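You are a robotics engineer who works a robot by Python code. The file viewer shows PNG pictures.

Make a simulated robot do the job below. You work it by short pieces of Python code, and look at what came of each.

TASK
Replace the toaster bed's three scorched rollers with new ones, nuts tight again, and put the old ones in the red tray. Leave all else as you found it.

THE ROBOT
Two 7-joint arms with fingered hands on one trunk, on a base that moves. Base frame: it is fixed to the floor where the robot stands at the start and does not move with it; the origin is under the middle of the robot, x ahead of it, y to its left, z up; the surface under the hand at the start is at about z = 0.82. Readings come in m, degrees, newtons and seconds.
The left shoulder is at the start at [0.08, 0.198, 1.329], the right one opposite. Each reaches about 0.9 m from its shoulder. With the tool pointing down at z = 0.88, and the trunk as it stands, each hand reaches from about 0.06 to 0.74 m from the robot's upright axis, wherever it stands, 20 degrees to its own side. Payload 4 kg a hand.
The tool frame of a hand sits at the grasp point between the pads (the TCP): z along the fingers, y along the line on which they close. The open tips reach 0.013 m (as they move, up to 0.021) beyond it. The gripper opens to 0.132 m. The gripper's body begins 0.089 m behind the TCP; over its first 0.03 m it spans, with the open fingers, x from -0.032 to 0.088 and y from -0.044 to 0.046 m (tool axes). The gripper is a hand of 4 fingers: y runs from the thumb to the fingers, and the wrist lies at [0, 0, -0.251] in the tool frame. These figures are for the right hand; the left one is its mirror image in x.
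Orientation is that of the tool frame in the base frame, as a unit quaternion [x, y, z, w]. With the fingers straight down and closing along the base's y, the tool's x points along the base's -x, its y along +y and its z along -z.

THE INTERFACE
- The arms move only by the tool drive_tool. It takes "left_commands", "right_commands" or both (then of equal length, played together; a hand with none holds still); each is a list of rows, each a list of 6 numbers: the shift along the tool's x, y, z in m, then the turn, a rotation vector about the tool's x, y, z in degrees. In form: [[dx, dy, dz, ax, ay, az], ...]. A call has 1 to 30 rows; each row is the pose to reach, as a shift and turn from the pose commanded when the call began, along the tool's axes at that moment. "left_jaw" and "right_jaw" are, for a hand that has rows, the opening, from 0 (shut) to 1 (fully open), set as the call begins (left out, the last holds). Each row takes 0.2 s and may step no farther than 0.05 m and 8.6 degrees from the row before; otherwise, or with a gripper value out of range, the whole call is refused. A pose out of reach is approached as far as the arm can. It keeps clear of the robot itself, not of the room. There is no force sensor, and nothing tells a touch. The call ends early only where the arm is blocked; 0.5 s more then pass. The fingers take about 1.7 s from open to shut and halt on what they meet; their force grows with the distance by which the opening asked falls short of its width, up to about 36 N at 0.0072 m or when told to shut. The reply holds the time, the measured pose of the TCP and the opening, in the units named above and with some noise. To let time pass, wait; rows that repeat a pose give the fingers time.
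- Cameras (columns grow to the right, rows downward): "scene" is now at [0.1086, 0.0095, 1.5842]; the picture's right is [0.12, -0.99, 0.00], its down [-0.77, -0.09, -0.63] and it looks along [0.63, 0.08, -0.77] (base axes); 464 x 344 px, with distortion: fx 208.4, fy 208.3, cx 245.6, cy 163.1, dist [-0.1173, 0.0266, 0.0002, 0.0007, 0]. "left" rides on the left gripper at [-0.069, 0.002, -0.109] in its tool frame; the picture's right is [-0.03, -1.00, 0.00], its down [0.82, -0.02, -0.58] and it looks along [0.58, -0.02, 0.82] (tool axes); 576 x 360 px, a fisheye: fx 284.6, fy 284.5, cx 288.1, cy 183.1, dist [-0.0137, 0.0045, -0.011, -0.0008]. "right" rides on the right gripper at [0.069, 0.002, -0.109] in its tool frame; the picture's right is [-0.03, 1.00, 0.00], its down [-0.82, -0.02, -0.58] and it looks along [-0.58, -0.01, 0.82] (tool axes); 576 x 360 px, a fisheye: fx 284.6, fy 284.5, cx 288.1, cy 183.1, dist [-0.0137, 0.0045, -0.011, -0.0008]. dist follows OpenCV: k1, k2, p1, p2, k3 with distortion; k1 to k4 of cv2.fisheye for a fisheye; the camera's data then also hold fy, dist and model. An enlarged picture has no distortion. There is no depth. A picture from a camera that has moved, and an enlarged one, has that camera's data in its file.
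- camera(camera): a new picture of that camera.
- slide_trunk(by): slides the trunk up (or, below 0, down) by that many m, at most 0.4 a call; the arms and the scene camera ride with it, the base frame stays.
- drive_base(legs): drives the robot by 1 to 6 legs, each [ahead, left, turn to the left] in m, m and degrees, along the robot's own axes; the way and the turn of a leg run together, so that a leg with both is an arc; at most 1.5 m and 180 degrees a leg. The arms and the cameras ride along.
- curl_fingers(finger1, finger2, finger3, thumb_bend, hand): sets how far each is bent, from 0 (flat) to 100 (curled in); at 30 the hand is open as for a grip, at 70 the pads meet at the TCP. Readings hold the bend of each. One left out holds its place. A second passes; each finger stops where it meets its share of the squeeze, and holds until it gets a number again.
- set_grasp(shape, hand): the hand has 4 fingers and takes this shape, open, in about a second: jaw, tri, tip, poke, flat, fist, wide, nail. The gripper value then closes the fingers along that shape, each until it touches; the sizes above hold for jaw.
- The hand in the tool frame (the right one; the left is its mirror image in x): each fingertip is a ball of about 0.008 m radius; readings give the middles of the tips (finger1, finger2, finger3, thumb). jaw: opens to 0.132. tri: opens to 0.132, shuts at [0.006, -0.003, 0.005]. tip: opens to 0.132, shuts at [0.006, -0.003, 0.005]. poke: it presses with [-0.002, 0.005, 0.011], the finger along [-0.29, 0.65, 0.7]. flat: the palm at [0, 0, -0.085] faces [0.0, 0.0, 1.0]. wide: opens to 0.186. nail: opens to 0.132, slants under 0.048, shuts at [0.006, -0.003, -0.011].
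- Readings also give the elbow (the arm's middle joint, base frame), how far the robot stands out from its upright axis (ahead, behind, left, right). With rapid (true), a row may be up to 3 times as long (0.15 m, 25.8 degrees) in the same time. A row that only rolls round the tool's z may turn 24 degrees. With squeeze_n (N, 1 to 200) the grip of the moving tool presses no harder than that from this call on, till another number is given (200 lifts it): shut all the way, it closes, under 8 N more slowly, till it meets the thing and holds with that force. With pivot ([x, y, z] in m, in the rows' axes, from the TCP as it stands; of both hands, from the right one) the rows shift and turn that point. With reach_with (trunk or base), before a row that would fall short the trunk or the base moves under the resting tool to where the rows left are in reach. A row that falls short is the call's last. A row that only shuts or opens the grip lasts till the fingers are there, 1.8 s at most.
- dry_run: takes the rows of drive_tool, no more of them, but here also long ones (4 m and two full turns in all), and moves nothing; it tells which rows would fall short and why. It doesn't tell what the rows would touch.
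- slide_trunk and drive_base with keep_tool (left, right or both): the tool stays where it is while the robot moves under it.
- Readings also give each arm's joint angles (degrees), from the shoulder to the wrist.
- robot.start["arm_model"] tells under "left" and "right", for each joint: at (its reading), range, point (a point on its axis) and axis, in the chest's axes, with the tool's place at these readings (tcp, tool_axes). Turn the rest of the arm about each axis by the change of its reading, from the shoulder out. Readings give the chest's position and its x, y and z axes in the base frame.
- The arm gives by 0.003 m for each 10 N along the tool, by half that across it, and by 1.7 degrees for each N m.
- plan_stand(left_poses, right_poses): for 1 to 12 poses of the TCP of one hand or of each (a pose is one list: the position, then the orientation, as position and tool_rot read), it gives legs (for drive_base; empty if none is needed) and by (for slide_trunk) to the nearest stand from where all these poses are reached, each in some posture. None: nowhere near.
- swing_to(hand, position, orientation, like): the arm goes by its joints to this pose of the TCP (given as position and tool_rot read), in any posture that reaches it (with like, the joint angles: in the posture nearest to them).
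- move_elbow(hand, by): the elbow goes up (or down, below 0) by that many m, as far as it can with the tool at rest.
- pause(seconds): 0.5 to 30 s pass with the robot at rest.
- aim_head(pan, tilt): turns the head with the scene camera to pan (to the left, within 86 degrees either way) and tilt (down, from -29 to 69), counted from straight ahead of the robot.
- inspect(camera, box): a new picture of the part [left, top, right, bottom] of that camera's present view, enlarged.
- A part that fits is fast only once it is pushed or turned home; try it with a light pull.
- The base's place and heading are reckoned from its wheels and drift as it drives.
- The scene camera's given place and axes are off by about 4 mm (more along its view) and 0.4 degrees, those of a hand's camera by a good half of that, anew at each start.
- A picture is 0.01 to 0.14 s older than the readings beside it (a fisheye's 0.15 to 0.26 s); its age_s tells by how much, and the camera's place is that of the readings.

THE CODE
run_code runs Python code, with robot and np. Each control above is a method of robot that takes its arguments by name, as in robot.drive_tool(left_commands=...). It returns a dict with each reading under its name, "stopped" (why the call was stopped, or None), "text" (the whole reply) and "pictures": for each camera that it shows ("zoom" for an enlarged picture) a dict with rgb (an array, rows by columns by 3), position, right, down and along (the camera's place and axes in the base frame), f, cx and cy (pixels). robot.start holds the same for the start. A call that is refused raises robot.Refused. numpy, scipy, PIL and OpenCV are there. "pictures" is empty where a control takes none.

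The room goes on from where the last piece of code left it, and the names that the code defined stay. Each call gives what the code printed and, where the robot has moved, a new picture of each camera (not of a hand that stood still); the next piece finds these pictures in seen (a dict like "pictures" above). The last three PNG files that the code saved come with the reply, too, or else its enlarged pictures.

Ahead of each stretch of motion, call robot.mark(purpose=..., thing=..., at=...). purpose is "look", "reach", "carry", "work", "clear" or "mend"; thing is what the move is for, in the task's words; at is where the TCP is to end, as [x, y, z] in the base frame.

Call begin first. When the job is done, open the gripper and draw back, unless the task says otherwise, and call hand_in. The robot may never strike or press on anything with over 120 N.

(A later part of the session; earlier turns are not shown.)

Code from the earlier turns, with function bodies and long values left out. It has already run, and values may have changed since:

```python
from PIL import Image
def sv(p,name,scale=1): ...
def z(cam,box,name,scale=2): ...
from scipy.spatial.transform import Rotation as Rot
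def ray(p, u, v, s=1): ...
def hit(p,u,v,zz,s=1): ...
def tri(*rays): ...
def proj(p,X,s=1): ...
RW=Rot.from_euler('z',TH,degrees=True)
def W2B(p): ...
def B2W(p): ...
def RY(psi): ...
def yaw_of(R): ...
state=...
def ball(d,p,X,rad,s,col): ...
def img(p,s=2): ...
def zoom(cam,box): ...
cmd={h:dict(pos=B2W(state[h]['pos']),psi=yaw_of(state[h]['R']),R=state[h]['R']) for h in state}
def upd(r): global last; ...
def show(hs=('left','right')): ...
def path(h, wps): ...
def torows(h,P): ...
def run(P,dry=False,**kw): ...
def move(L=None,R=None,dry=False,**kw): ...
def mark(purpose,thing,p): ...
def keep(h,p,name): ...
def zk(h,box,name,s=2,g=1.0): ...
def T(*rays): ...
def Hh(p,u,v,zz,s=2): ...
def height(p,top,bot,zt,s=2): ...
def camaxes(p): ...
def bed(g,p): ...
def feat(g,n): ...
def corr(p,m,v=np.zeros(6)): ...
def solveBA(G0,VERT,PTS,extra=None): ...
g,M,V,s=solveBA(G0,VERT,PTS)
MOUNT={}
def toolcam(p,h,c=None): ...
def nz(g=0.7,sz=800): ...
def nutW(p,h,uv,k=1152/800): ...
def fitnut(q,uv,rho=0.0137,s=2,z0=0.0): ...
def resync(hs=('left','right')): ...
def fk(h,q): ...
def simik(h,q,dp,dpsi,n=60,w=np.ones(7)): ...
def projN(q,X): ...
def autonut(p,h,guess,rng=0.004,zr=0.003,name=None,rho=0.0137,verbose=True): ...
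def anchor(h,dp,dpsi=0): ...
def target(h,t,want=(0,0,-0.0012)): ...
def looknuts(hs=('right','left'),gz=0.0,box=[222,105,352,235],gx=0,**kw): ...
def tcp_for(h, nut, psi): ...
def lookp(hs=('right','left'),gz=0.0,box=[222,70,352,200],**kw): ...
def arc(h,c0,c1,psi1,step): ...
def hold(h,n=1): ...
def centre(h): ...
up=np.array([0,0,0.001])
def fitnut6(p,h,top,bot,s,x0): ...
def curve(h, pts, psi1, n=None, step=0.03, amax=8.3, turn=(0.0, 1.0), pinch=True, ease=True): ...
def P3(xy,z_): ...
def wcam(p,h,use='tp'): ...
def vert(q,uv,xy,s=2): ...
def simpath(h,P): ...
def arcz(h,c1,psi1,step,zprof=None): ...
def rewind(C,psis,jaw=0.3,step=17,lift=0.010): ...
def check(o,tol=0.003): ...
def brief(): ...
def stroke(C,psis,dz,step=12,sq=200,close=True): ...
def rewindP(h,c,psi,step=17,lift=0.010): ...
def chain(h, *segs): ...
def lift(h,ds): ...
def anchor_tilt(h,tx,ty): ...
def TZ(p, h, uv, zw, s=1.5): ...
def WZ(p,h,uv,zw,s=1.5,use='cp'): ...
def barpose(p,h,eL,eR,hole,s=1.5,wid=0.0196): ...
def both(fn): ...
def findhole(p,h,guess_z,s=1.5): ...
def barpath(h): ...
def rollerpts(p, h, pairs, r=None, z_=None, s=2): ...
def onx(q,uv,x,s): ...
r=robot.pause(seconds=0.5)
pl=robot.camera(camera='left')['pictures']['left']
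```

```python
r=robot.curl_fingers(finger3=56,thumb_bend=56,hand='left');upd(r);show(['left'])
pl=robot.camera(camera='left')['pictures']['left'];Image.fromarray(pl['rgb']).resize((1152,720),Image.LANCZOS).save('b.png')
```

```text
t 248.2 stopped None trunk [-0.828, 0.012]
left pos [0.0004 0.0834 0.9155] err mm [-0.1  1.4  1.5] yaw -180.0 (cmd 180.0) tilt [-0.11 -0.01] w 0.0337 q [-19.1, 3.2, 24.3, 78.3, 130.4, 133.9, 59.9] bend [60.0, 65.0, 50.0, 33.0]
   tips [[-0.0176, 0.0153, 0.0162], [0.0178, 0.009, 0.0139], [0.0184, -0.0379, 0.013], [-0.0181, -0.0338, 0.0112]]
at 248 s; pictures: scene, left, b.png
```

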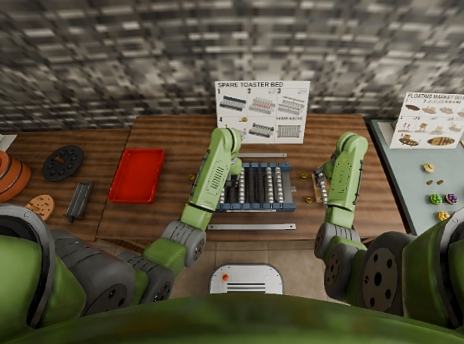

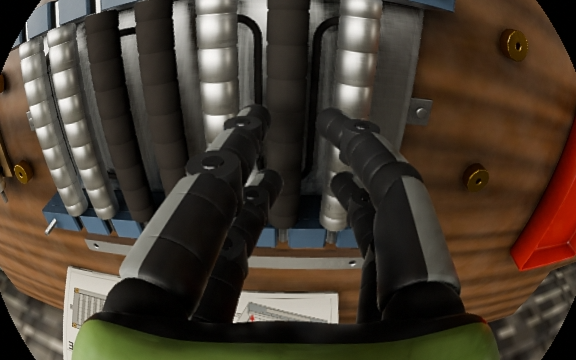

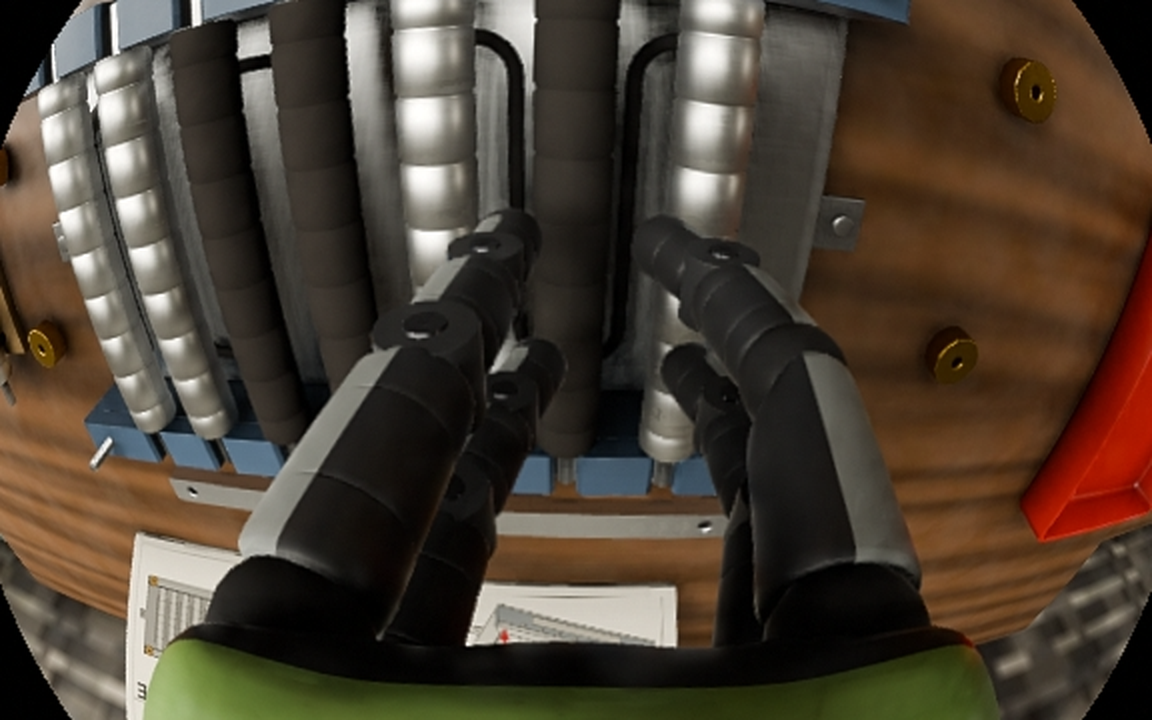

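```python
r=robot.pause(seconds=0.5);upd(r);show(['left'])
pz=zk('left',[168,60,408,240],'b.png',s=2,g=0.6);print(pz['rgb'].shape,pz['f'])
```

```text
t 248.7 stopped None trunk [-0.828, 0.012]
left pos [0.0004 0.0834 0.9155] err mm [-0.1  1.4  1.5] yaw -180.0 (cmd 180.0) tilt [-0.11 -0.01] w 0.0379 q [-19.1, 3.2, 24.3, 78.3, 130.4, 133.9, 59.9] bend [60.0, 65.0, 51.0, 57.0]
   tips [[-0.0176, 0.0153, 0.0162], [0.0178, 0.009, 0.0139], [0.0179, -0.0384, 0.0092], [-0.019, -0.0373, 0.0076]]
(576, 576, 3) 594.0
at 249 s; pictures: scene, left, b.png
```

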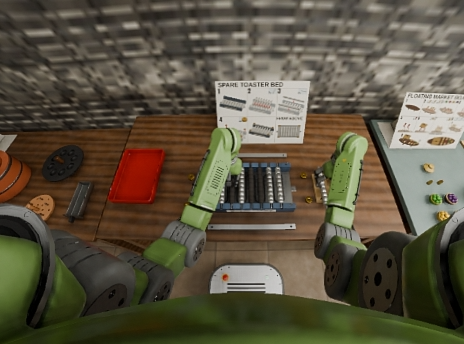

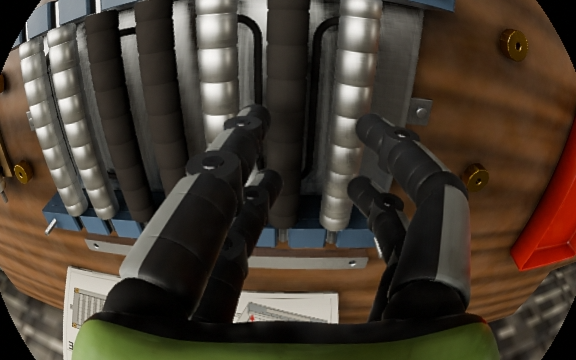

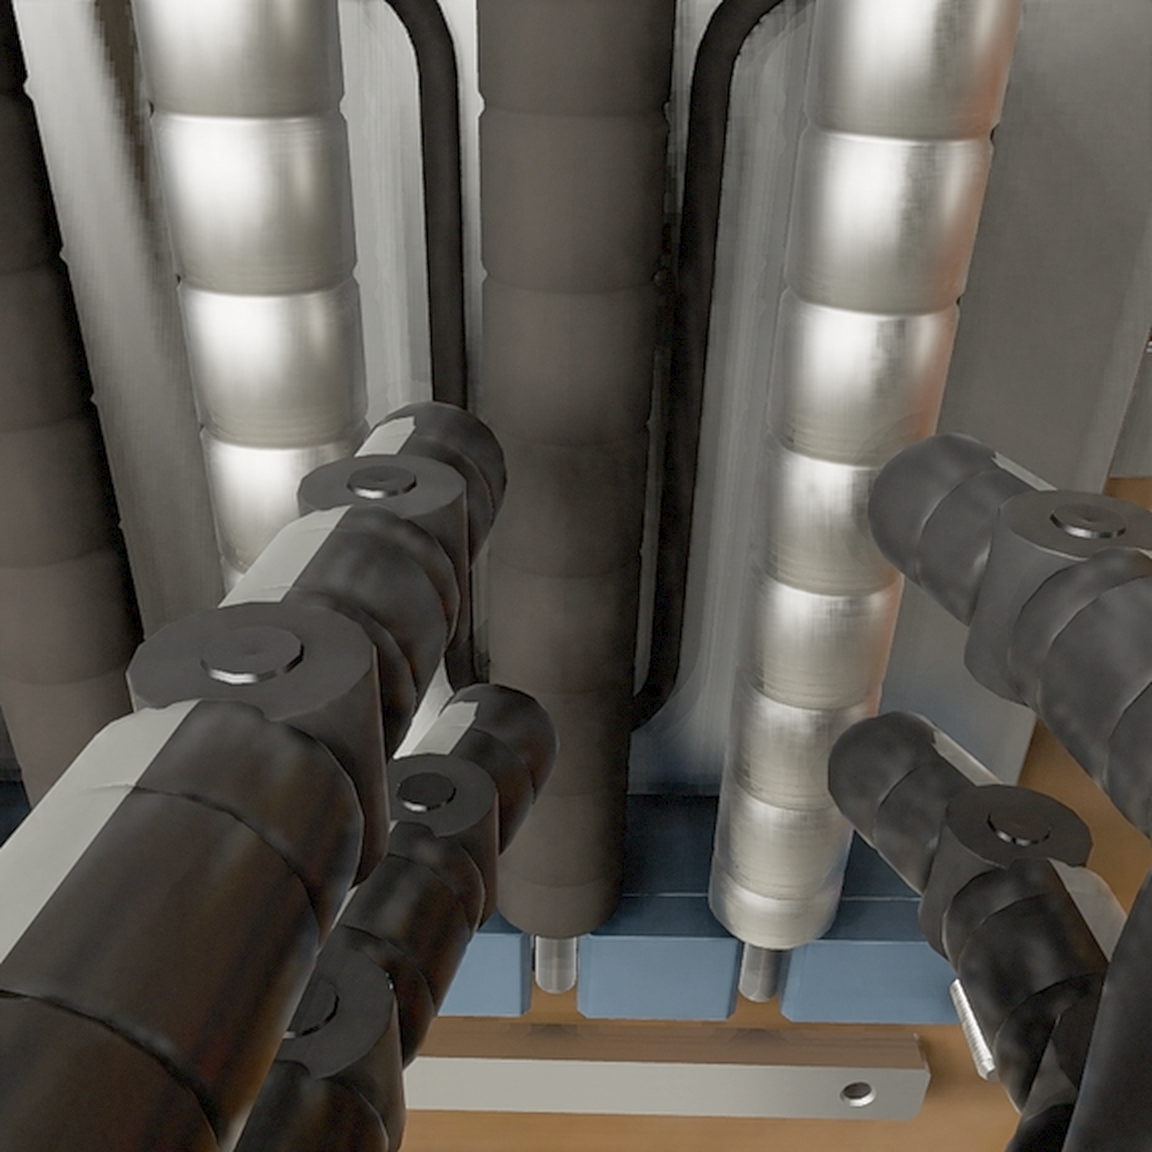

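```python
q=toolcam(pz,'left');tips=state['left']['tips']
def onplane(q,uv,x,s=2):
    o_,d=ray(q,*uv,s);return o_+d*(x-o_[0])/d[0]
for off in (0.008,0.009,0.010):
  for nm,uv,i in [('f1',(382,481),0),('f2',(425,790),1),('f3',(1019,824),2),('th',(1088,519),3)]:
    J=onplane(q,uv,tips[i][0]-off);d=tips[i]-J
    print(off,nm,np.round(J*1000,1),'len %.1f slant %.1f'%(np.hypot(d[1],d[2])*1000,np.degrees(np.arctan2(abs(d[1]),d[2]))))
# ball centres from picture
for nm,uv,i in [('f1',(437,470),0),('f2',(497,743),1),('f3',(889,772),2),('th',(945,508),3)]:
    print(nm,np.round(onplane(q,uv,tips[i][0])*1000,1),tips[i]*1000)
print(rollerpts(pz,'left',[((480,60),(671,60)),((483,200),(663,200)),((484,350),(654,350)),((497,880),(624,880))],r=0.012,s=2))
print(rollerpts(pz,'left',[((143,60),(340,60)),((165,200),(350,200)),((190,350),(364,350))],r=0.012,s=2))
print(rollerpts(pz,'left',[((811,60),(1010,60)),((795,200),(982,200)),((775,370),(948,370))],r=0.012,s=2))
```

```text
0.008 f1 [-25.6  17.7  -4. ] len 20.3 slant 6.9
0.008 f2 [ 9.8 15.2 -5.9] len 20.7 slant 17.4
0.008 f3 [  9.9 -49.8  -9.7] len 22.1 slant 31.1
0.008 th [-27.  -46.4 -12.1] len 21.7 slant 24.9
0.009 f1 [-26.6  17.4  -6.3] len 22.6 slant 5.2
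0.009 f2 [ 8.8 15.  -7.2] len 21.9 slant 15.9
0.009 f3 [  8.9 -49.2 -11. ] len 22.9 slant 28.2
0.009 th [-28.  -45.3 -14.3] len 23.3 slant 20.2
0.01 f1 [-27.6  17.   -8.7] len 24.9 slant 3.8
0.01 f2 [ 7.8 14.8 -8.5] len 23.1 slant 14.6
0.01 f3 [  7.9 -48.6 -12.2] len 23.7 slant 25.4
0.01 th [-29.  -44.3 -16.5] len 25.1 slant 16.1
f1 [-17.6  15.   18.4] [-17.6  15.3  16.2]
f2 [17.8  8.4 14.7] [17.8  9.  13.9]
f3 [ 17.9 -41.3  10.2] [ 17.9 -38.4   9.2]
th [-19.  -40.3   7.9] [-19.  -37.3   7.6]
[[-54.7409   0.0854  61.5902  12.    ]
 [-38.5443   0.0202  61.2934  12.    ]
 [-19.3844   0.1329  59.1425  12.    ]
 [ 79.6523  -0.3867  58.55    12.    ]]
[[-53.7283  41.8551  61.2331  12.    ]
 [-37.4397  42.0404  61.5638  12.    ]
 [-18.0653  41.4671  60.0625  12.    ]]
[[-55.9611 -41.4159  59.5832  12.    ]
 [-39.8524 -41.5807  59.802   12.    ]
 [-17.4485 -41.6282  59.5391  12.    ]]
at 249 s; pictures: none, as the robot has not moved
```

```python
def R6(psi,ty=0,tx=0): return RW*Rot.from_rotvec([ty,-tx,0],degrees=True)*RW.inv()*RY(psi)
def run6(P,dry=False,**kw):
    # P: {h:[(pos,psi[,ty[,tx]])]}
    n=max(len(v) for v in P.values());P={h:v+[v[-1]]*(n-len(v)) for h,v in P.items()}
    for i in range(0,n,30):
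        rows={}
        for h,v in P.items():
            R0=cmd[h]['R'];p0=W2B(cmd[h]['pos'])
            rows[h+'_commands']=[[float(x) for x in np.r_[R0.inv().apply(W2B(w[0])-p0),(R0.inv()*R6(*w[1:])).as_rotvec(degrees=True)]] for w in v[i:i+30]]
        if dry: print(robot.dry_run(**rows)['text']);return
        r=robot.drive_tool(**rows,**(kw if i==0 else {}))
        for h,v in P.items():
            w=v[i:i+30][-1];cmd[h]=dict(pos=np.array(w[0],float),psi=w[1],R=R6(*w[1:]))
        upd(r)
        if r['stopped']: print('STOPPED',r['stopped'],r['text']);raise RuntimeError('stopped')
    return r
def tipsW(h,use='cmd'):
    if use=='cmd': return np.array([B2W(W2B(cmd[h]['pos'])+cmd[h]['R'].apply(t)) for t in state[h]['tips']])
    return np.array([B2W(state[h]['pos']+state[h]['R'].apply(t)) for t in state[h]['tips']])
g=np.array([-0.002,0.0748,0.897]);p0=cmd['left']['pos'].copy()
mark('mend','scorched roller',[-0.002,0.0748,0.875])
run6({'left':[(p0+(g-p0)*u,180-10*u,-3*u) for u in (0.3,0.7,1.0)]},squeeze_n=28)
show(['left']);print(np.round(tipsW('left')*1000,1));print(np.round(tipsW('left','read')*1000,1))
pz=zk('left',[168,60,408,240],'b.png',s=2,g=0.6)
```

```text
t 249.8 stopped None trunk [-0.828, 0.012]
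left pos [-0.0028  0.075   0.8954] err mm [-0.8  0.2 -1.6] yaw 170.1 (cmd 170.0) tilt [-0.16 -2.87] w 0.0324 q [-18.6, 2.9, 22.1, 78.1, 137.2, 127.9, 54.0] bend [60.0, 65.0, 56.0, 56.0]
   tips [[-0.0176, 0.0153, 0.0162], [0.0178, 0.009, 0.0139], [0.0176, -0.0306, 0.0062], [-0.0191, -0.0306, 0.0052]]
[[-22.   62.  881.5]
 [ 14.   62.1 883.7]
 [ 20.6 101.5 889.4]
 [-15.5 107.9 890.1]]
[[-22.8  62.2 879.9]
 [ 13.1  62.4 882.1]
 [ 19.7 101.8 887.8]
 [-16.4 108.1 888.6]]
at 250 s; pictures: scene, left, b.png
```

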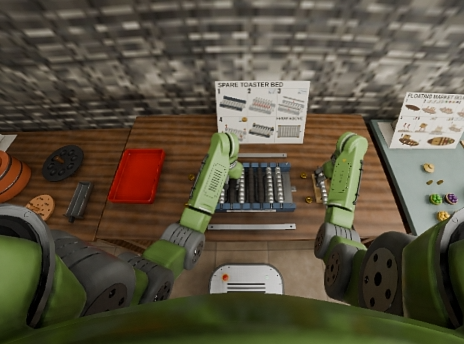

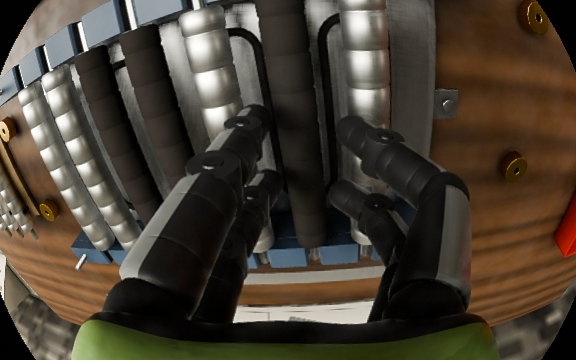

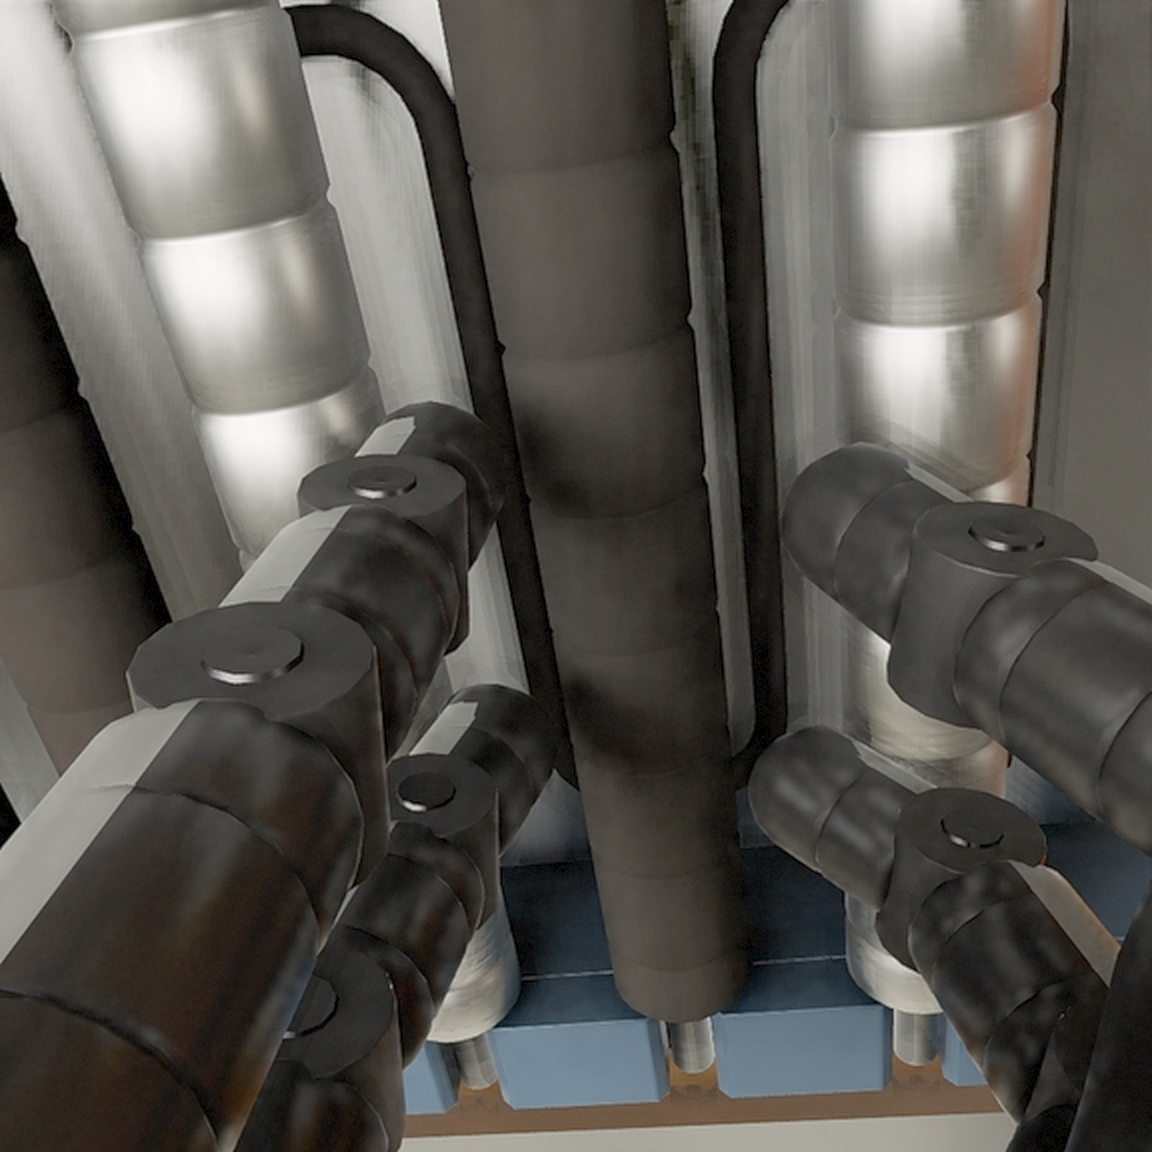

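```python
def rollW(p,h,pairs,r=0.012,s=2,z=None,use='cp'):
    q=dict(p);m=MOUNT[h];R=p[use[0]+'R'];o=B2W(p[use]+R.apply(m['t']));out=[];qt=toolcam(p,h)
    for a,b in pairs:
        da=(RW.inv()*R).apply(ray(qt,*a,s)[1]);db=(RW.inv()*R).apply(ray(qt,*b,s)[1])
        aa,ab=np.arctan2(da[1],-da[2]),np.arctan2(db[1],-db[2]);half=abs(aa-ab)/2;am=(aa+ab)/2
        D=r/np.sin(half) if z is None else (o[2]-z)/np.cos(am)
        L=D*np.cos(half);x=np.mean([o[0]+d[0]/np.hypot(d[1],d[2])*L for d in (da,db)])
        out.append([x,o[1]+D*np.sin(am),o[2]-D*np.cos(am),D*np.sin(half)])
    return np.round(np.array(out)*1000,1)
print(rollW(pz,'left',[((448,50),(668,40)),((485,260),(684,240)),((543,580),(716,560)),((597,870),(742,860))]))
print(rollW(pz,'left',[((100,120),(312,90)),((170,320),(355,290))]))
print(rollW(pz,'left',[((833,60),(1056,60)),((835,230),(1044,230)),((836,400),(1032,400))]))
q=toolcam(pz,'left');tips=state['left']['tips']
for nm,uv,i in [('f3',(970,829),2),('th',(1006,533),3)]:
    J=onplane(q,uv,tips[i][0]-0.0087);d=tips[i]-J
    print(nm,np.round(J*1000,1),'len %.1f slant %.1f'%(np.hypot(d[1],d[2])*1000,np.degrees(np.arctan2(abs(d[1]),d[2]))))
```

```text
[[-59.6  80.7 855.9  12. ]
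 [-38.1  80.4 855.5  12. ]
 [  3.4  80.7 858.7  12. ]
 [ 58.9  80.5 857.3  12. ]]
[[-59.5  39.8 855.3  12. ]
 [-35.6  37.3 849.1  12. ]]
[[-51.5 123.  851.2  12. ]
 [-33.9 122.6 852.7  12. ]
 [-14.  121.9 855.3  12. ]]
f3 [  8.9 -43.6 -12. ] len 22.4 slant 35.6
th [-27.8 -37.4 -17.1] len 23.3 slant 16.8
at 250 s; pictures: none, as the robot has not moved
```

```python
r=robot.curl_fingers(finger3=56,thumb_bend=59.5,hand='left');upd(r)
print(np.round(tipsW('left')*1000,1))
run6({'left':[(np.array([-0.001,0.0737,z_]),170,-3) for z_ in (0.891,0.885,0.880,0.877,0.875)]})
show(['left']);print(np.round(tipsW('left')*1000,1));print(np.round(tipsW('left','read')*1000,1))
pz=zk('left',[168,60,408,240],'b.png',s=2,g=0.6)
```

```text
[[-22.   62.  881.5]
 [ 14.   62.1 883.7]
 [ 20.6 101.5 889.4]
 [-16.6 102.4 890.1]]
t 252.2 stopped None trunk [-0.828, 0.012]
left pos [-0.0017  0.0742  0.8746] err mm [-0.7  0.5 -0.4] yaw 170.3 (cmd 170.0) tilt [-0.04 -2.87] w 0.0271 q [-18.5, 4.3, 19.0, 76.3, 140.5, 122.3, 57.3] bend [60.0, 65.0, 56.0, 59.0]
   tips [[-0.0176, 0.0153, 0.0162], [0.0178, 0.009, 0.0139], [0.0183, -0.0312, 0.0051], [-0.0192, -0.025, 0.0054]]
[[-21.   60.9 859.5]
 [ 15.   61.  861.7]
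 [ 22.4 100.9 868.5]
 [-15.6 101.3 868.1]]
[[-21.7  61.4 859. ]
 [ 14.3  61.7 861.3]
 [ 21.6 101.6 868.1]
 [-16.4 101.8 867.8]]
at 252 s; pictures: scene, left, b.png
```

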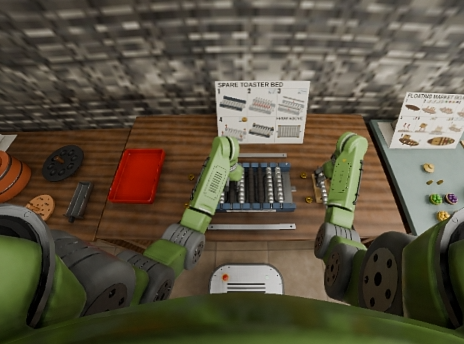

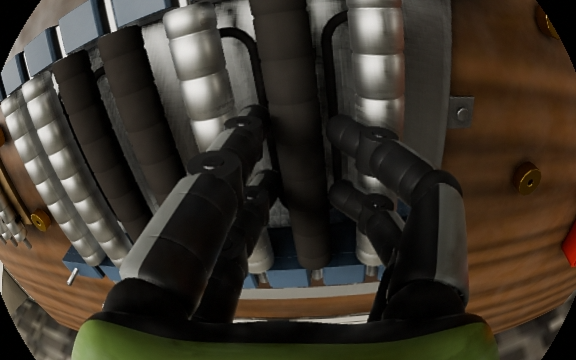

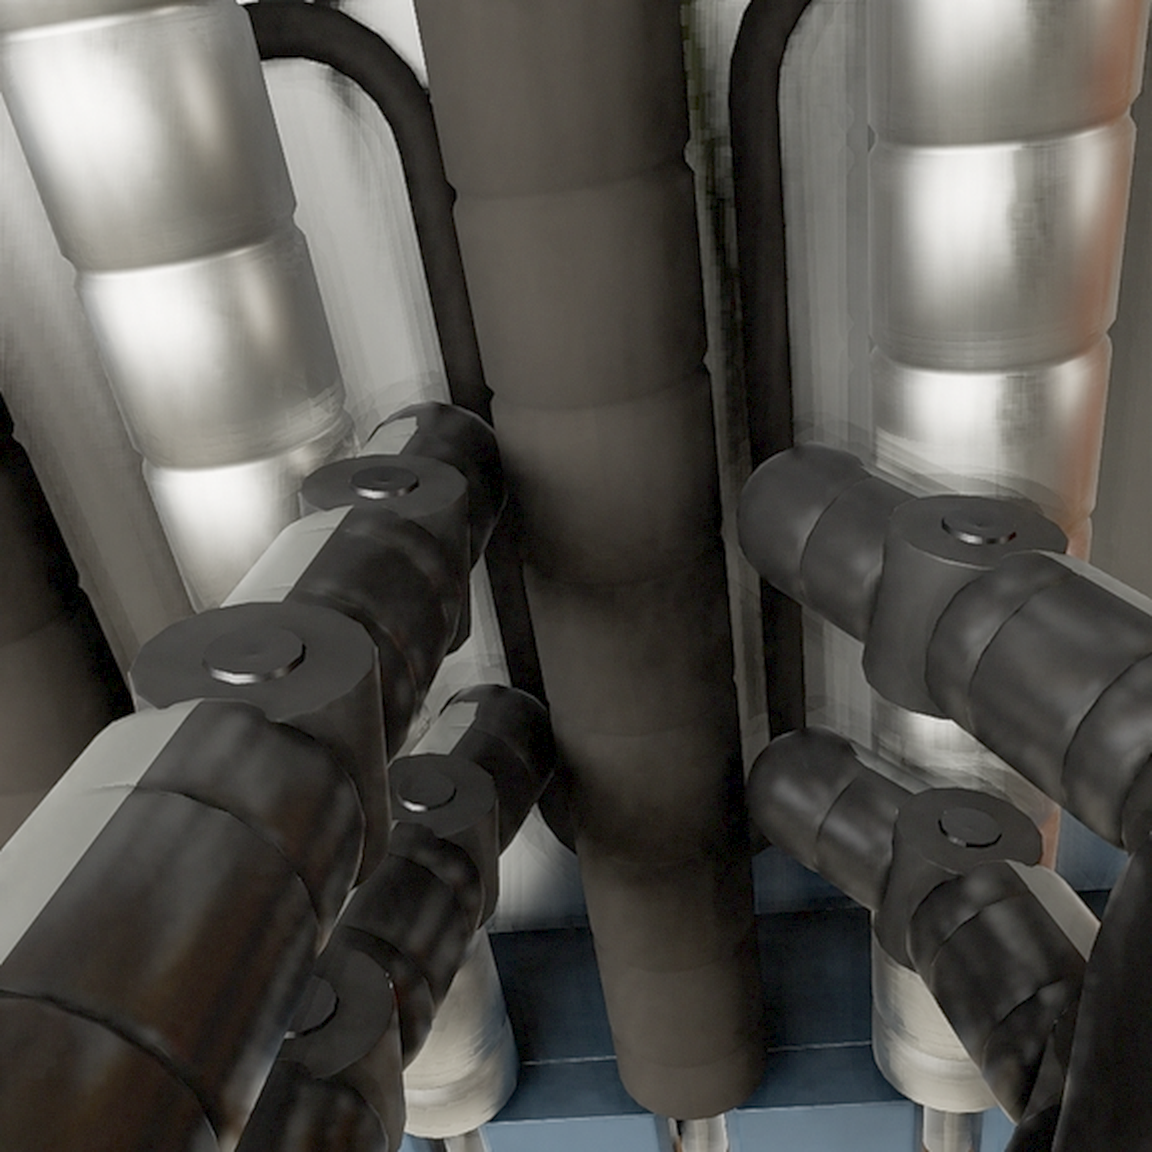

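```python
print(rollW(pz,'left',[((424,50),(683,40)),((470,280),(700,260)),((545,680),(738,660)),((600,950),(758,940))],r=0.0116))
run6({'left':[(np.array([-0.001,0.0745,0.8735]),170,-3)]})
print(np.round(tipsW('left','read')*1000,1))
r=robot.curl_fingers(finger3=63,thumb_bend=66.5,hand='left');upd(r)
show(['left']);print(np.round(tipsW('left','read')*1000,1))
pz=zk('left',[168,60,408,240],'b.png',s=2,g=0.6)
```

```text
[[-60.8  81.2 860.6  11.6]
 [-40.9  81.1 859.   11.6]
 [  4.3  81.5 863.   11.6]
 [ 54.8  81.  858.7  11.6]]
[[-21.   60.7 857.4]
 [ 14.9  61.  859.7]
 [ 21.8  99.7 866.9]
 [-16.1  97.4 870.1]]
t 254.2 stopped None trunk [-0.828, 0.012]
left pos [-0.0008  0.0789  0.8741] err mm [0.2 4.4 0.6] yaw 170.0 (cmd 170.0) tilt [ 0.07 -2.86] w 0.0203 q [-18.2, 4.4, 19.0, 76.2, 140.6, 122.1, 56.8] bend [58.0, 63.0, 59.0, 39.0]
   tips [[-0.0185, 0.0179, 0.0164], [0.0181, 0.0123, 0.0155], [0.0182, -0.0249, 0.0069], [-0.0182, -0.0162, 0.0064]]
[[-22.1  63.6 858.4]
 [ 14.9  62.9 859.4]
 [ 21.4  99.9 866.2]
 [-15.9  97.6 866.7]]
at 254 s; pictures: scene, left, b.png
```

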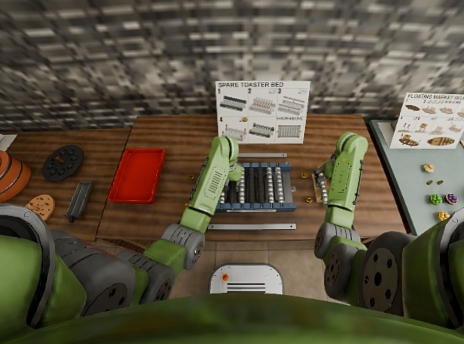

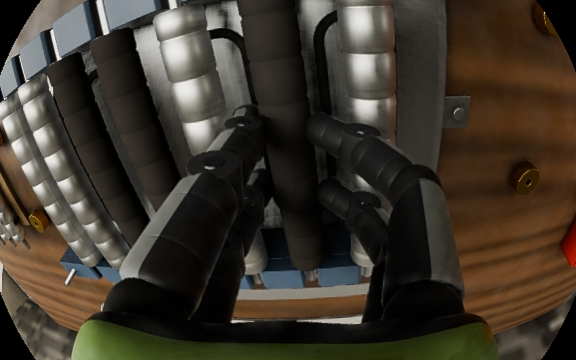

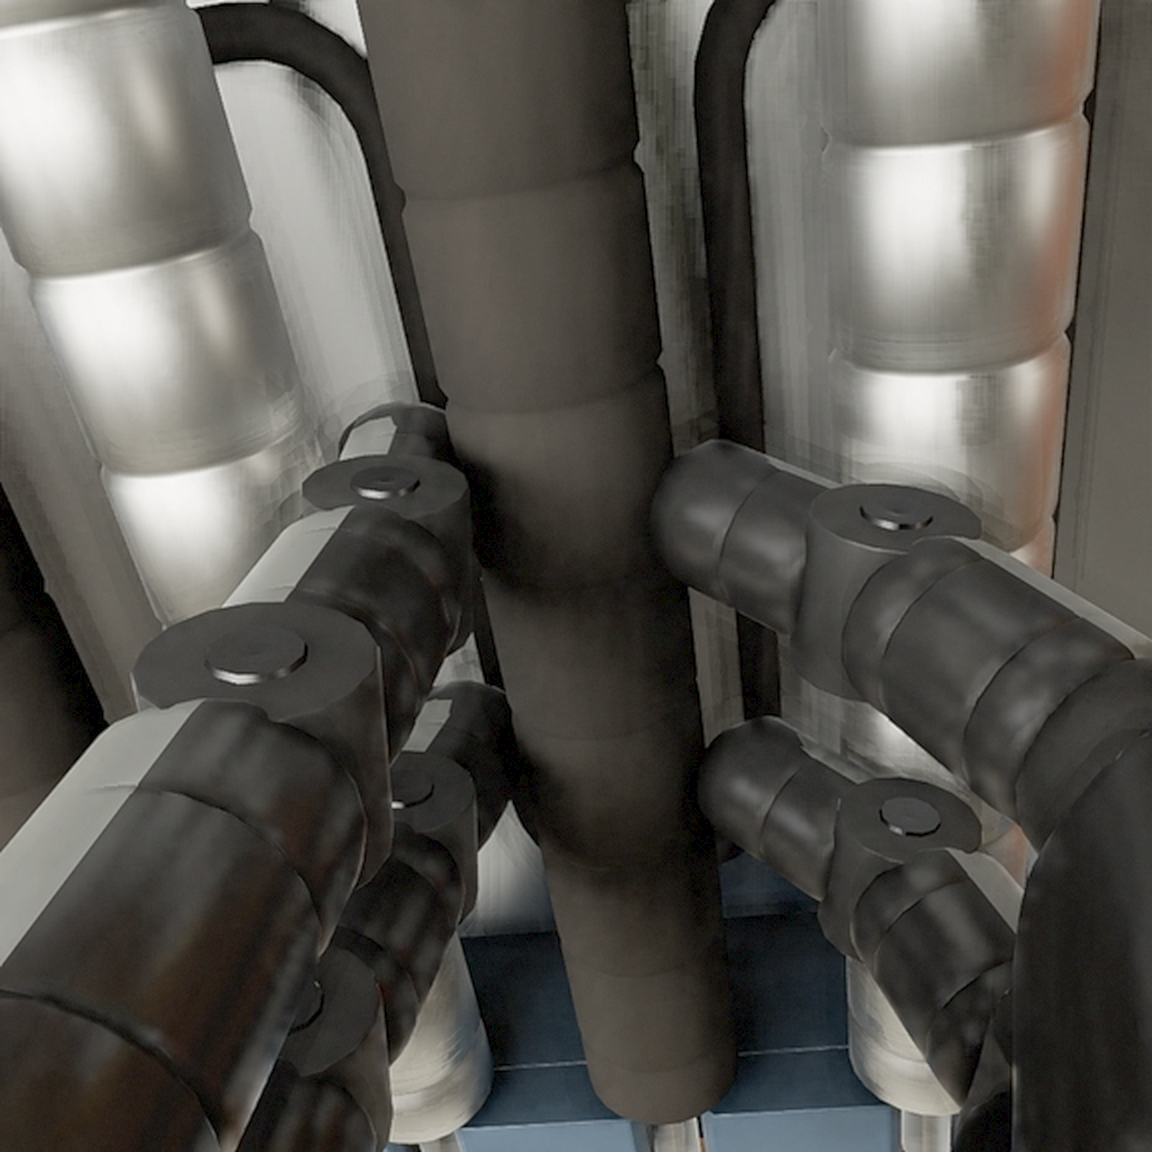

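```python
mark('carry','scorched roller',[0.04,0.50,0.85])
run6({'left':[(np.array([-0.001,0.078,0.874]),170,-3),(np.array([-0.001,0.080,0.8745]),170,-3)]})
show(['left']);print(np.round(tipsW('left','read')*1000,1))
pz0=zk('left',[168,60,408,240],'a.png',s=2,g=0.6)
print(rollW(pz0,'left',[((424,50),(683,40))],r=0.0116))
```

```text
t 255.1 stopped None trunk [-0.828, 0.012]
left pos [-0.0018  0.08    0.875 ] err mm [-0.8 -0.   0.5] yaw 170.1 (cmd 170.0) tilt [ 0.08 -3.21] w 0.0199 q [-17.6, 3.8, 19.2, 76.8, 140.8, 122.2, 56.4] bend [57.0, 62.0, 61.0, 67.0]
   tips [[-0.0182, 0.0185, 0.0158], [0.0176, 0.0133, 0.0148], [0.0183, -0.0232, 0.007], [-0.0175, -0.0148, 0.0059]]
[[-22.9  64.  860. ]
 [ 13.3  63.1 861.1]
 [ 20.2  99.3 866.9]
 [-16.5  97.2 868.1]]
[[-60.8  87.5 860.1  11.6]]
at 255 s; pictures: scene, a.png
```

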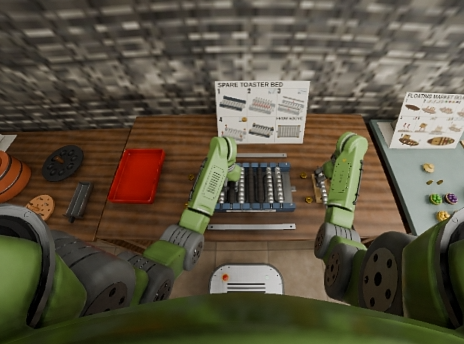

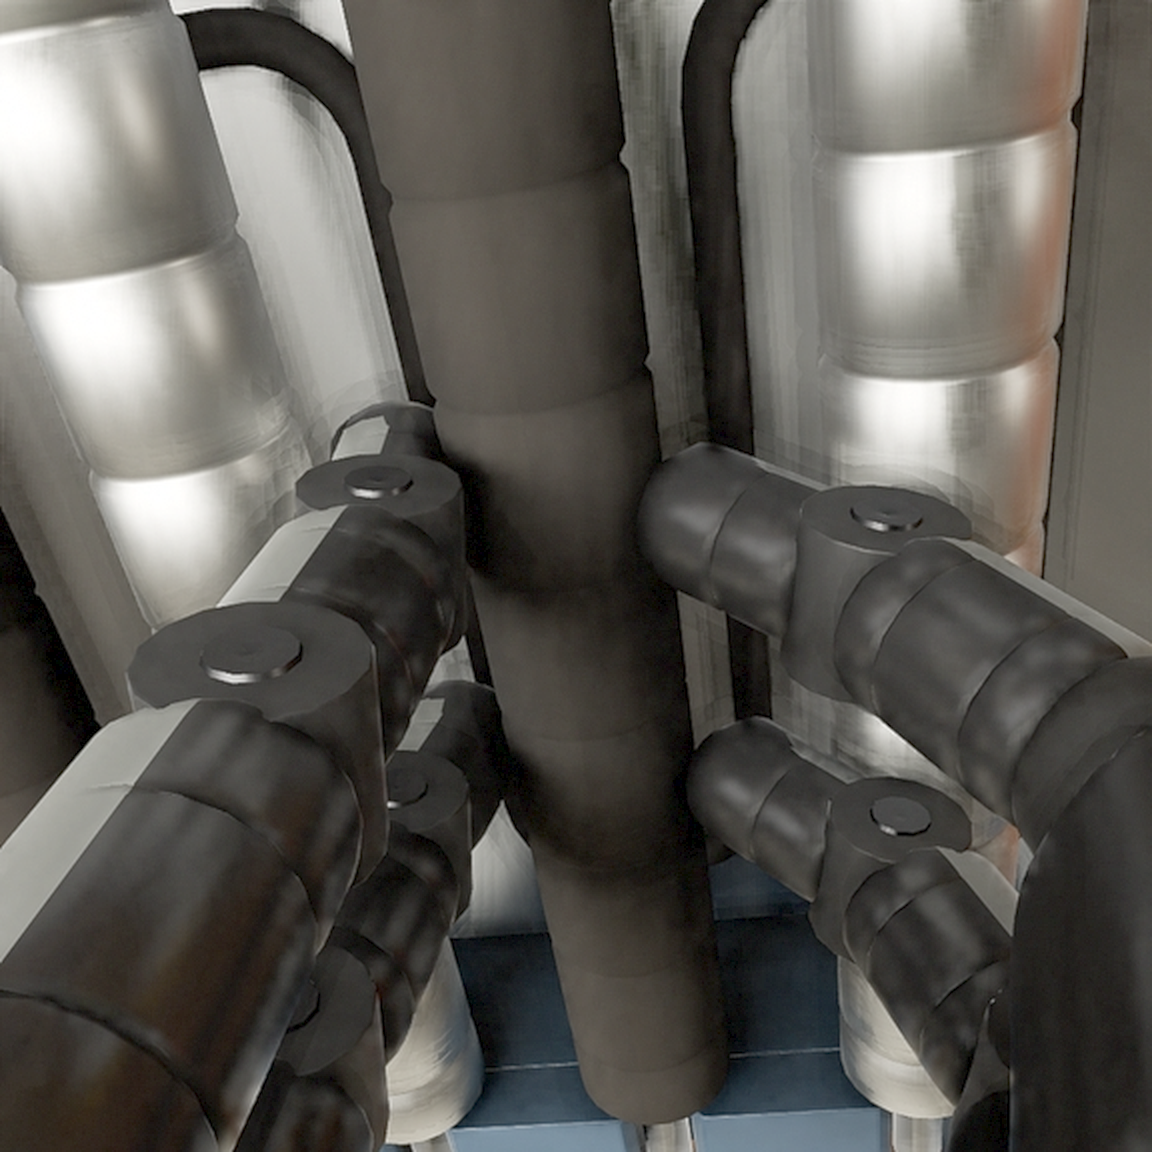

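```python
p0=cmd['left']['pos'].copy()
run6({'left':[(p0+d*up,170,-3) for d in (2,4.5,7.5,11,15,19,24,30,37,43,46)]})
show(['left']);print(np.round(tipsW('left','read')*1000,1))
pz1=zk('left',[168,60,408,240],'a.png',s=2,g=0.6)
st2=zk('scene',[100,130,220,220],'b.png',s=2)
```

```text
t 257.7 stopped None trunk [-0.828, 0.012]
left pos [-0.0002  0.0804  0.92  ] err mm [ 0.8  0.4 -0.5] yaw 170.1 (cmd 170.0) tilt [-0.04 -3.1 ] w 0.0201 q [-17.7, 1.6, 25.7, 79.5, 133.5, 133.9, 49.4] bend [57.0, 61.0, 61.0, 67.0]
   tips [[-0.0182, 0.0185, 0.0158], [0.0171, 0.0136, 0.0146], [0.0178, -0.0215, 0.0073], [-0.0184, -0.0139, 0.0056]]
[[-21.3  64.5 905.1]
 [ 14.3  63.4 906.3]
 [ 21.1  98.2 911.7]
 [-15.9  97.  913.5]]
at 258 s; pictures: scene, left, a.png, b.png
```

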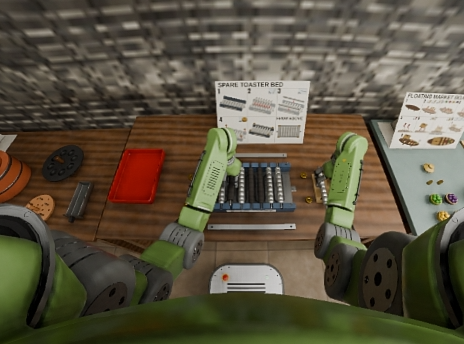

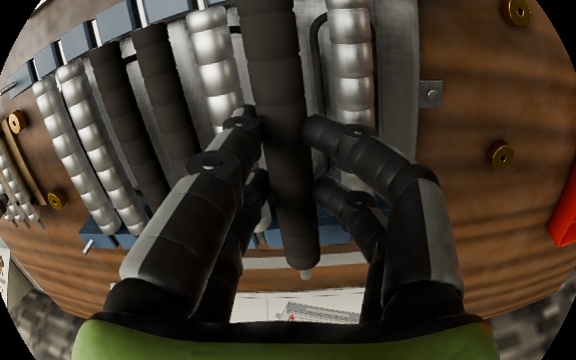

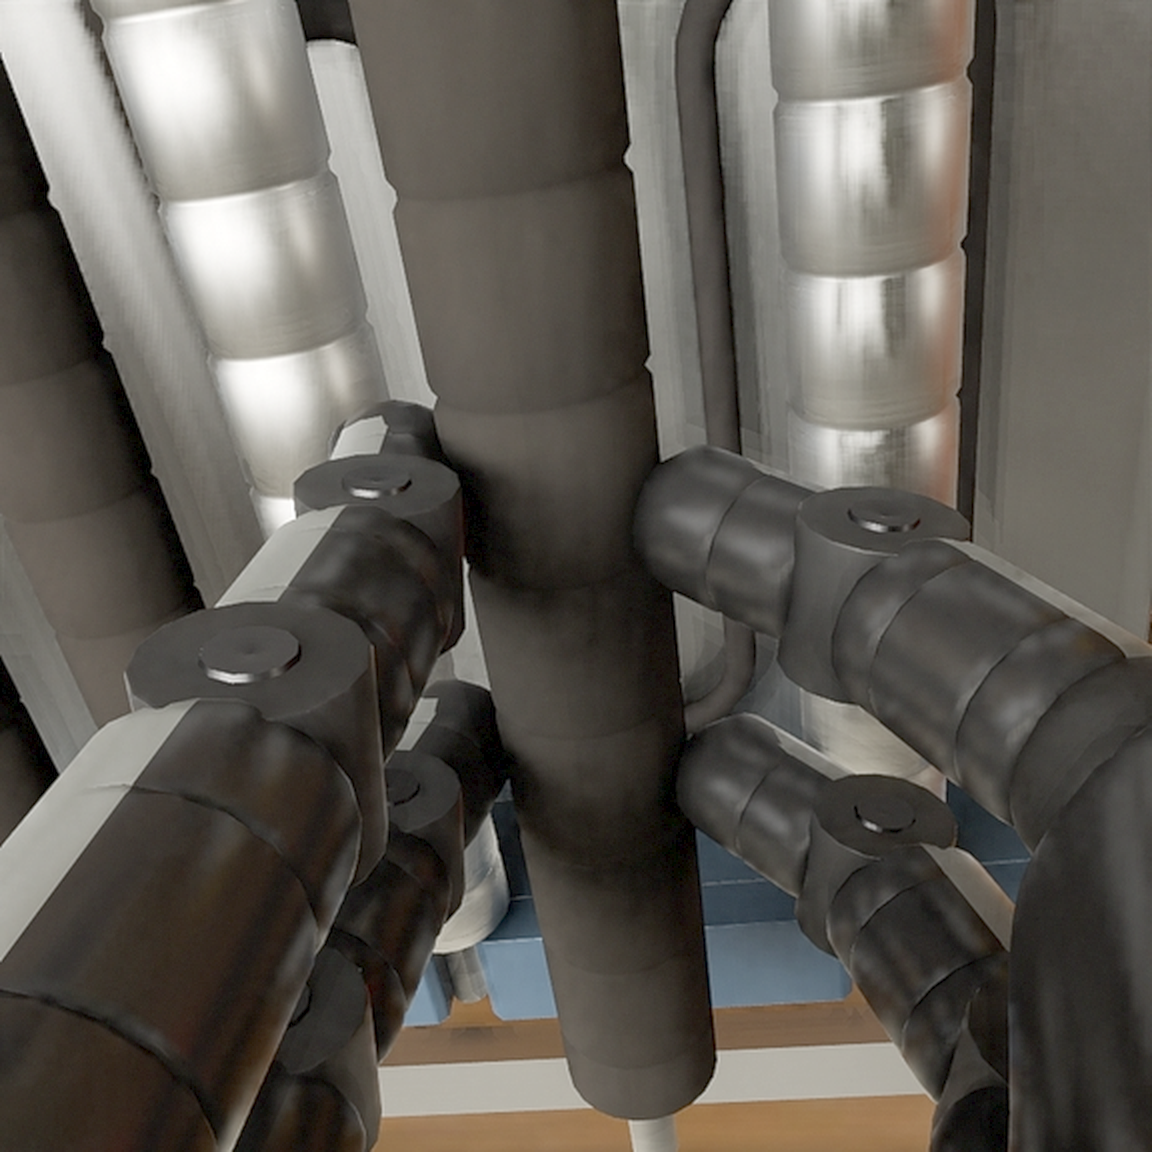

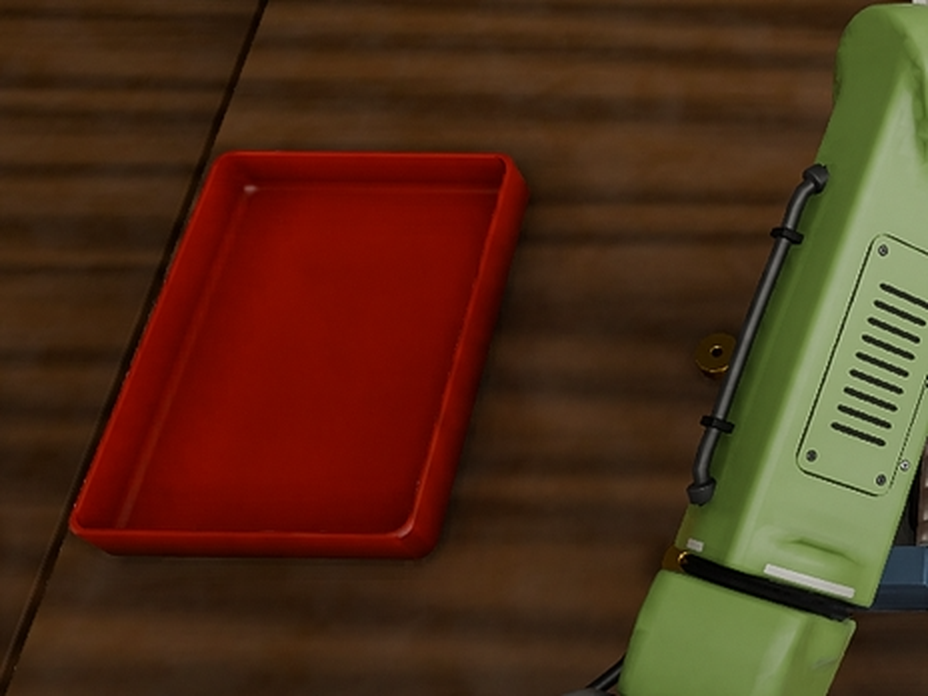

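```python
q=corr(st2,M['S'])
for nm,uv in [('base near right',(432,560)),('base far right',(530,190)),('base near left',(100,557))]: print(nm,Hh(q,*uv,0.820))
for z_ in (0.845,0.85,0.855):
    print(z_,[np.round(Hh(q,*uv,z_)[:2],3).tolist() for uv in [(66,533),(222,152),(514,153),(414,540)]])
print('floor far left',Hh(q,250,190,0.823))
print('nut FL',Hh(q,716,351,0.836))
for tgt in ([0.06,0.56,0.86],[0.06,0.53,0.86],[0.06,0.49,0.86]):
    p0=cmd['left']['pos'];run6({'left':[(np.array([tgt[0],tgt[1],0.92]),170,-3),(np.array(tgt),170,-3)]},dry=True)
```

```text
base near right [-0.0747  0.4243  0.82  ]
base far right [0.1882 0.419  0.82  ]
base near left [-0.0717  0.6209  0.82  ]
0.845 [[-0.066, 0.628], [0.203, 0.621], [0.201, 0.424], [-0.072, 0.426]]
0.85 [[-0.068, 0.624], [0.2, 0.617], [0.198, 0.422], [-0.074, 0.423]]
0.855 [[-0.07, 0.62], [0.196, 0.613], [0.194, 0.419], [-0.076, 0.421]]
floor far left [0.1874 0.6081 0.823 ]
nut FL [0.0549 0.2707 0.836 ]
left hand would fall short: row 2 (row 2: the arm is stretched; short by 0.015 m and 0.0 degrees; the last pose is in reach with the trunk moved by -0.15 m; with reach_with the robot looks for a place from which the rows are in reach)
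left fingertips at the last pose, as now bent (base frame): [[0.908, 0.711, 0.844], [0.943, 0.702, 0.845], [0.957, 0.735, 0.85], [0.921, 0.742, 0.852]]
every row is in reach
left fingertips at the last pose, as now bent (base frame): [[0.901, 0.682, 0.844], [0.937, 0.672, 0.845], [0.95, 0.706, 0.85], [0.914, 0.713, 0.852]]
every row is in reach
left fingertips at the last pose, as now bent (base frame): [[0.892, 0.643, 0.844], [0.928, 0.633, 0.845], [0.942, 0.667, 0.85], [0.905, 0.674, 0.852]]
at 258 s; pictures: scene
```

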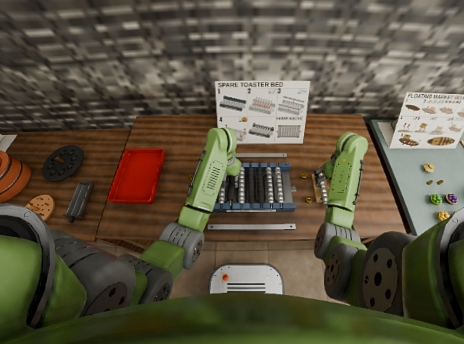

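```python
for ty,y_ in ((4,0.55),(6,0.55),(6,0.545)):
    run6({'left':[(np.array([0.06,y_,0.90]),170,ty),(np.array([0.06,y_,0.849]),170,ty)]},dry=True)
```

```text
every row is in reach
left fingertips at the last pose, as now bent (base frame): [[0.906, 0.703, 0.831], [0.941, 0.694, 0.832], [0.955, 0.726, 0.841], [0.919, 0.733, 0.843]]
every row is in reach
left fingertips at the last pose, as now bent (base frame): [[0.906, 0.704, 0.83], [0.941, 0.694, 0.831], [0.955, 0.727, 0.842], [0.919, 0.733, 0.843]]
every row is in reach
left fingertips at the last pose, as now bent (base frame): [[0.905, 0.699, 0.83], [0.94, 0.689, 0.831], [0.954, 0.722, 0.842], [0.918, 0.728, 0.843]]
at 258 s; pictures: scene
```

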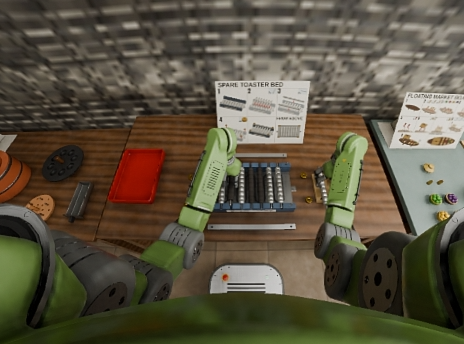

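```python
def curve6(h,pts,psi1,ty0,ty1,**kw):
    P=curve(h,pts,psi1,pinch=False,**kw);n=len(P)
    return [(p,a,ty0+(ty1-ty0)*(i+1)/n) for i,(p,a) in enumerate(P)]
mark('carry','scorched roller',[0.06,0.55,0.8505])
P=curve6('left',[[0.0,0.15,0.94],[0.055,0.50,0.93],[0.06,0.55,0.91],[0.06,0.55,0.875]],170,-3,3,step=0.04)
print(len(P),np.round([p[0] for p in P],3).tolist())
run6({'left':P});show(['left'])
pz1=zk('left',[88,0,488,360],'a.png',s=2,g=0.8)
st2=zk('scene',[100,130,220,220],'b.png',s=2)
```

```text
18 [[-0.001, 0.091, 0.923], [0.0, 0.108, 0.927], [0.002, 0.131, 0.93], [0.005, 0.157, 0.933], [0.008, 0.187, 0.934], [0.012, 0.221, 0.936], [0.017, 0.256, 0.936], [0.023, 0.293, 0.936], [0.028, 0.33, 0.935], [0.034, 0.367, 0.934], [0.04, 0.404, 0.932], [0.045, 0.439, 0.93], [0.05, 0.472, 0.928], [0.055, 0.502, 0.925], [0.058, 0.528, 0.919], [0.059, 0.544, 0.903], [0.06, 0.549, 0.887], [0.06, 0.55, 0.875]]
t 262.2 stopped None trunk [-0.828, 0.012]
left pos [0.0611 0.5505 0.8736] err mm [ 1.1  0.5 -1.4] yaw 169.9 (cmd 170.0) tilt [-0.07  2.86] w 0.0194 q [34.7, 41.7, 3.9, 37.0, 148.1, 97.0, 16.3] bend [57.0, 61.0, 62.0, 68.0]
   tips [[-0.0179, 0.0198, 0.0164], [0.0174, 0.0146, 0.0156], [0.0182, -0.0195, 0.0082], [-0.0178, -0.0132, 0.0052]]
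at 262 s; pictures: scene, left, a.png, b.png
```

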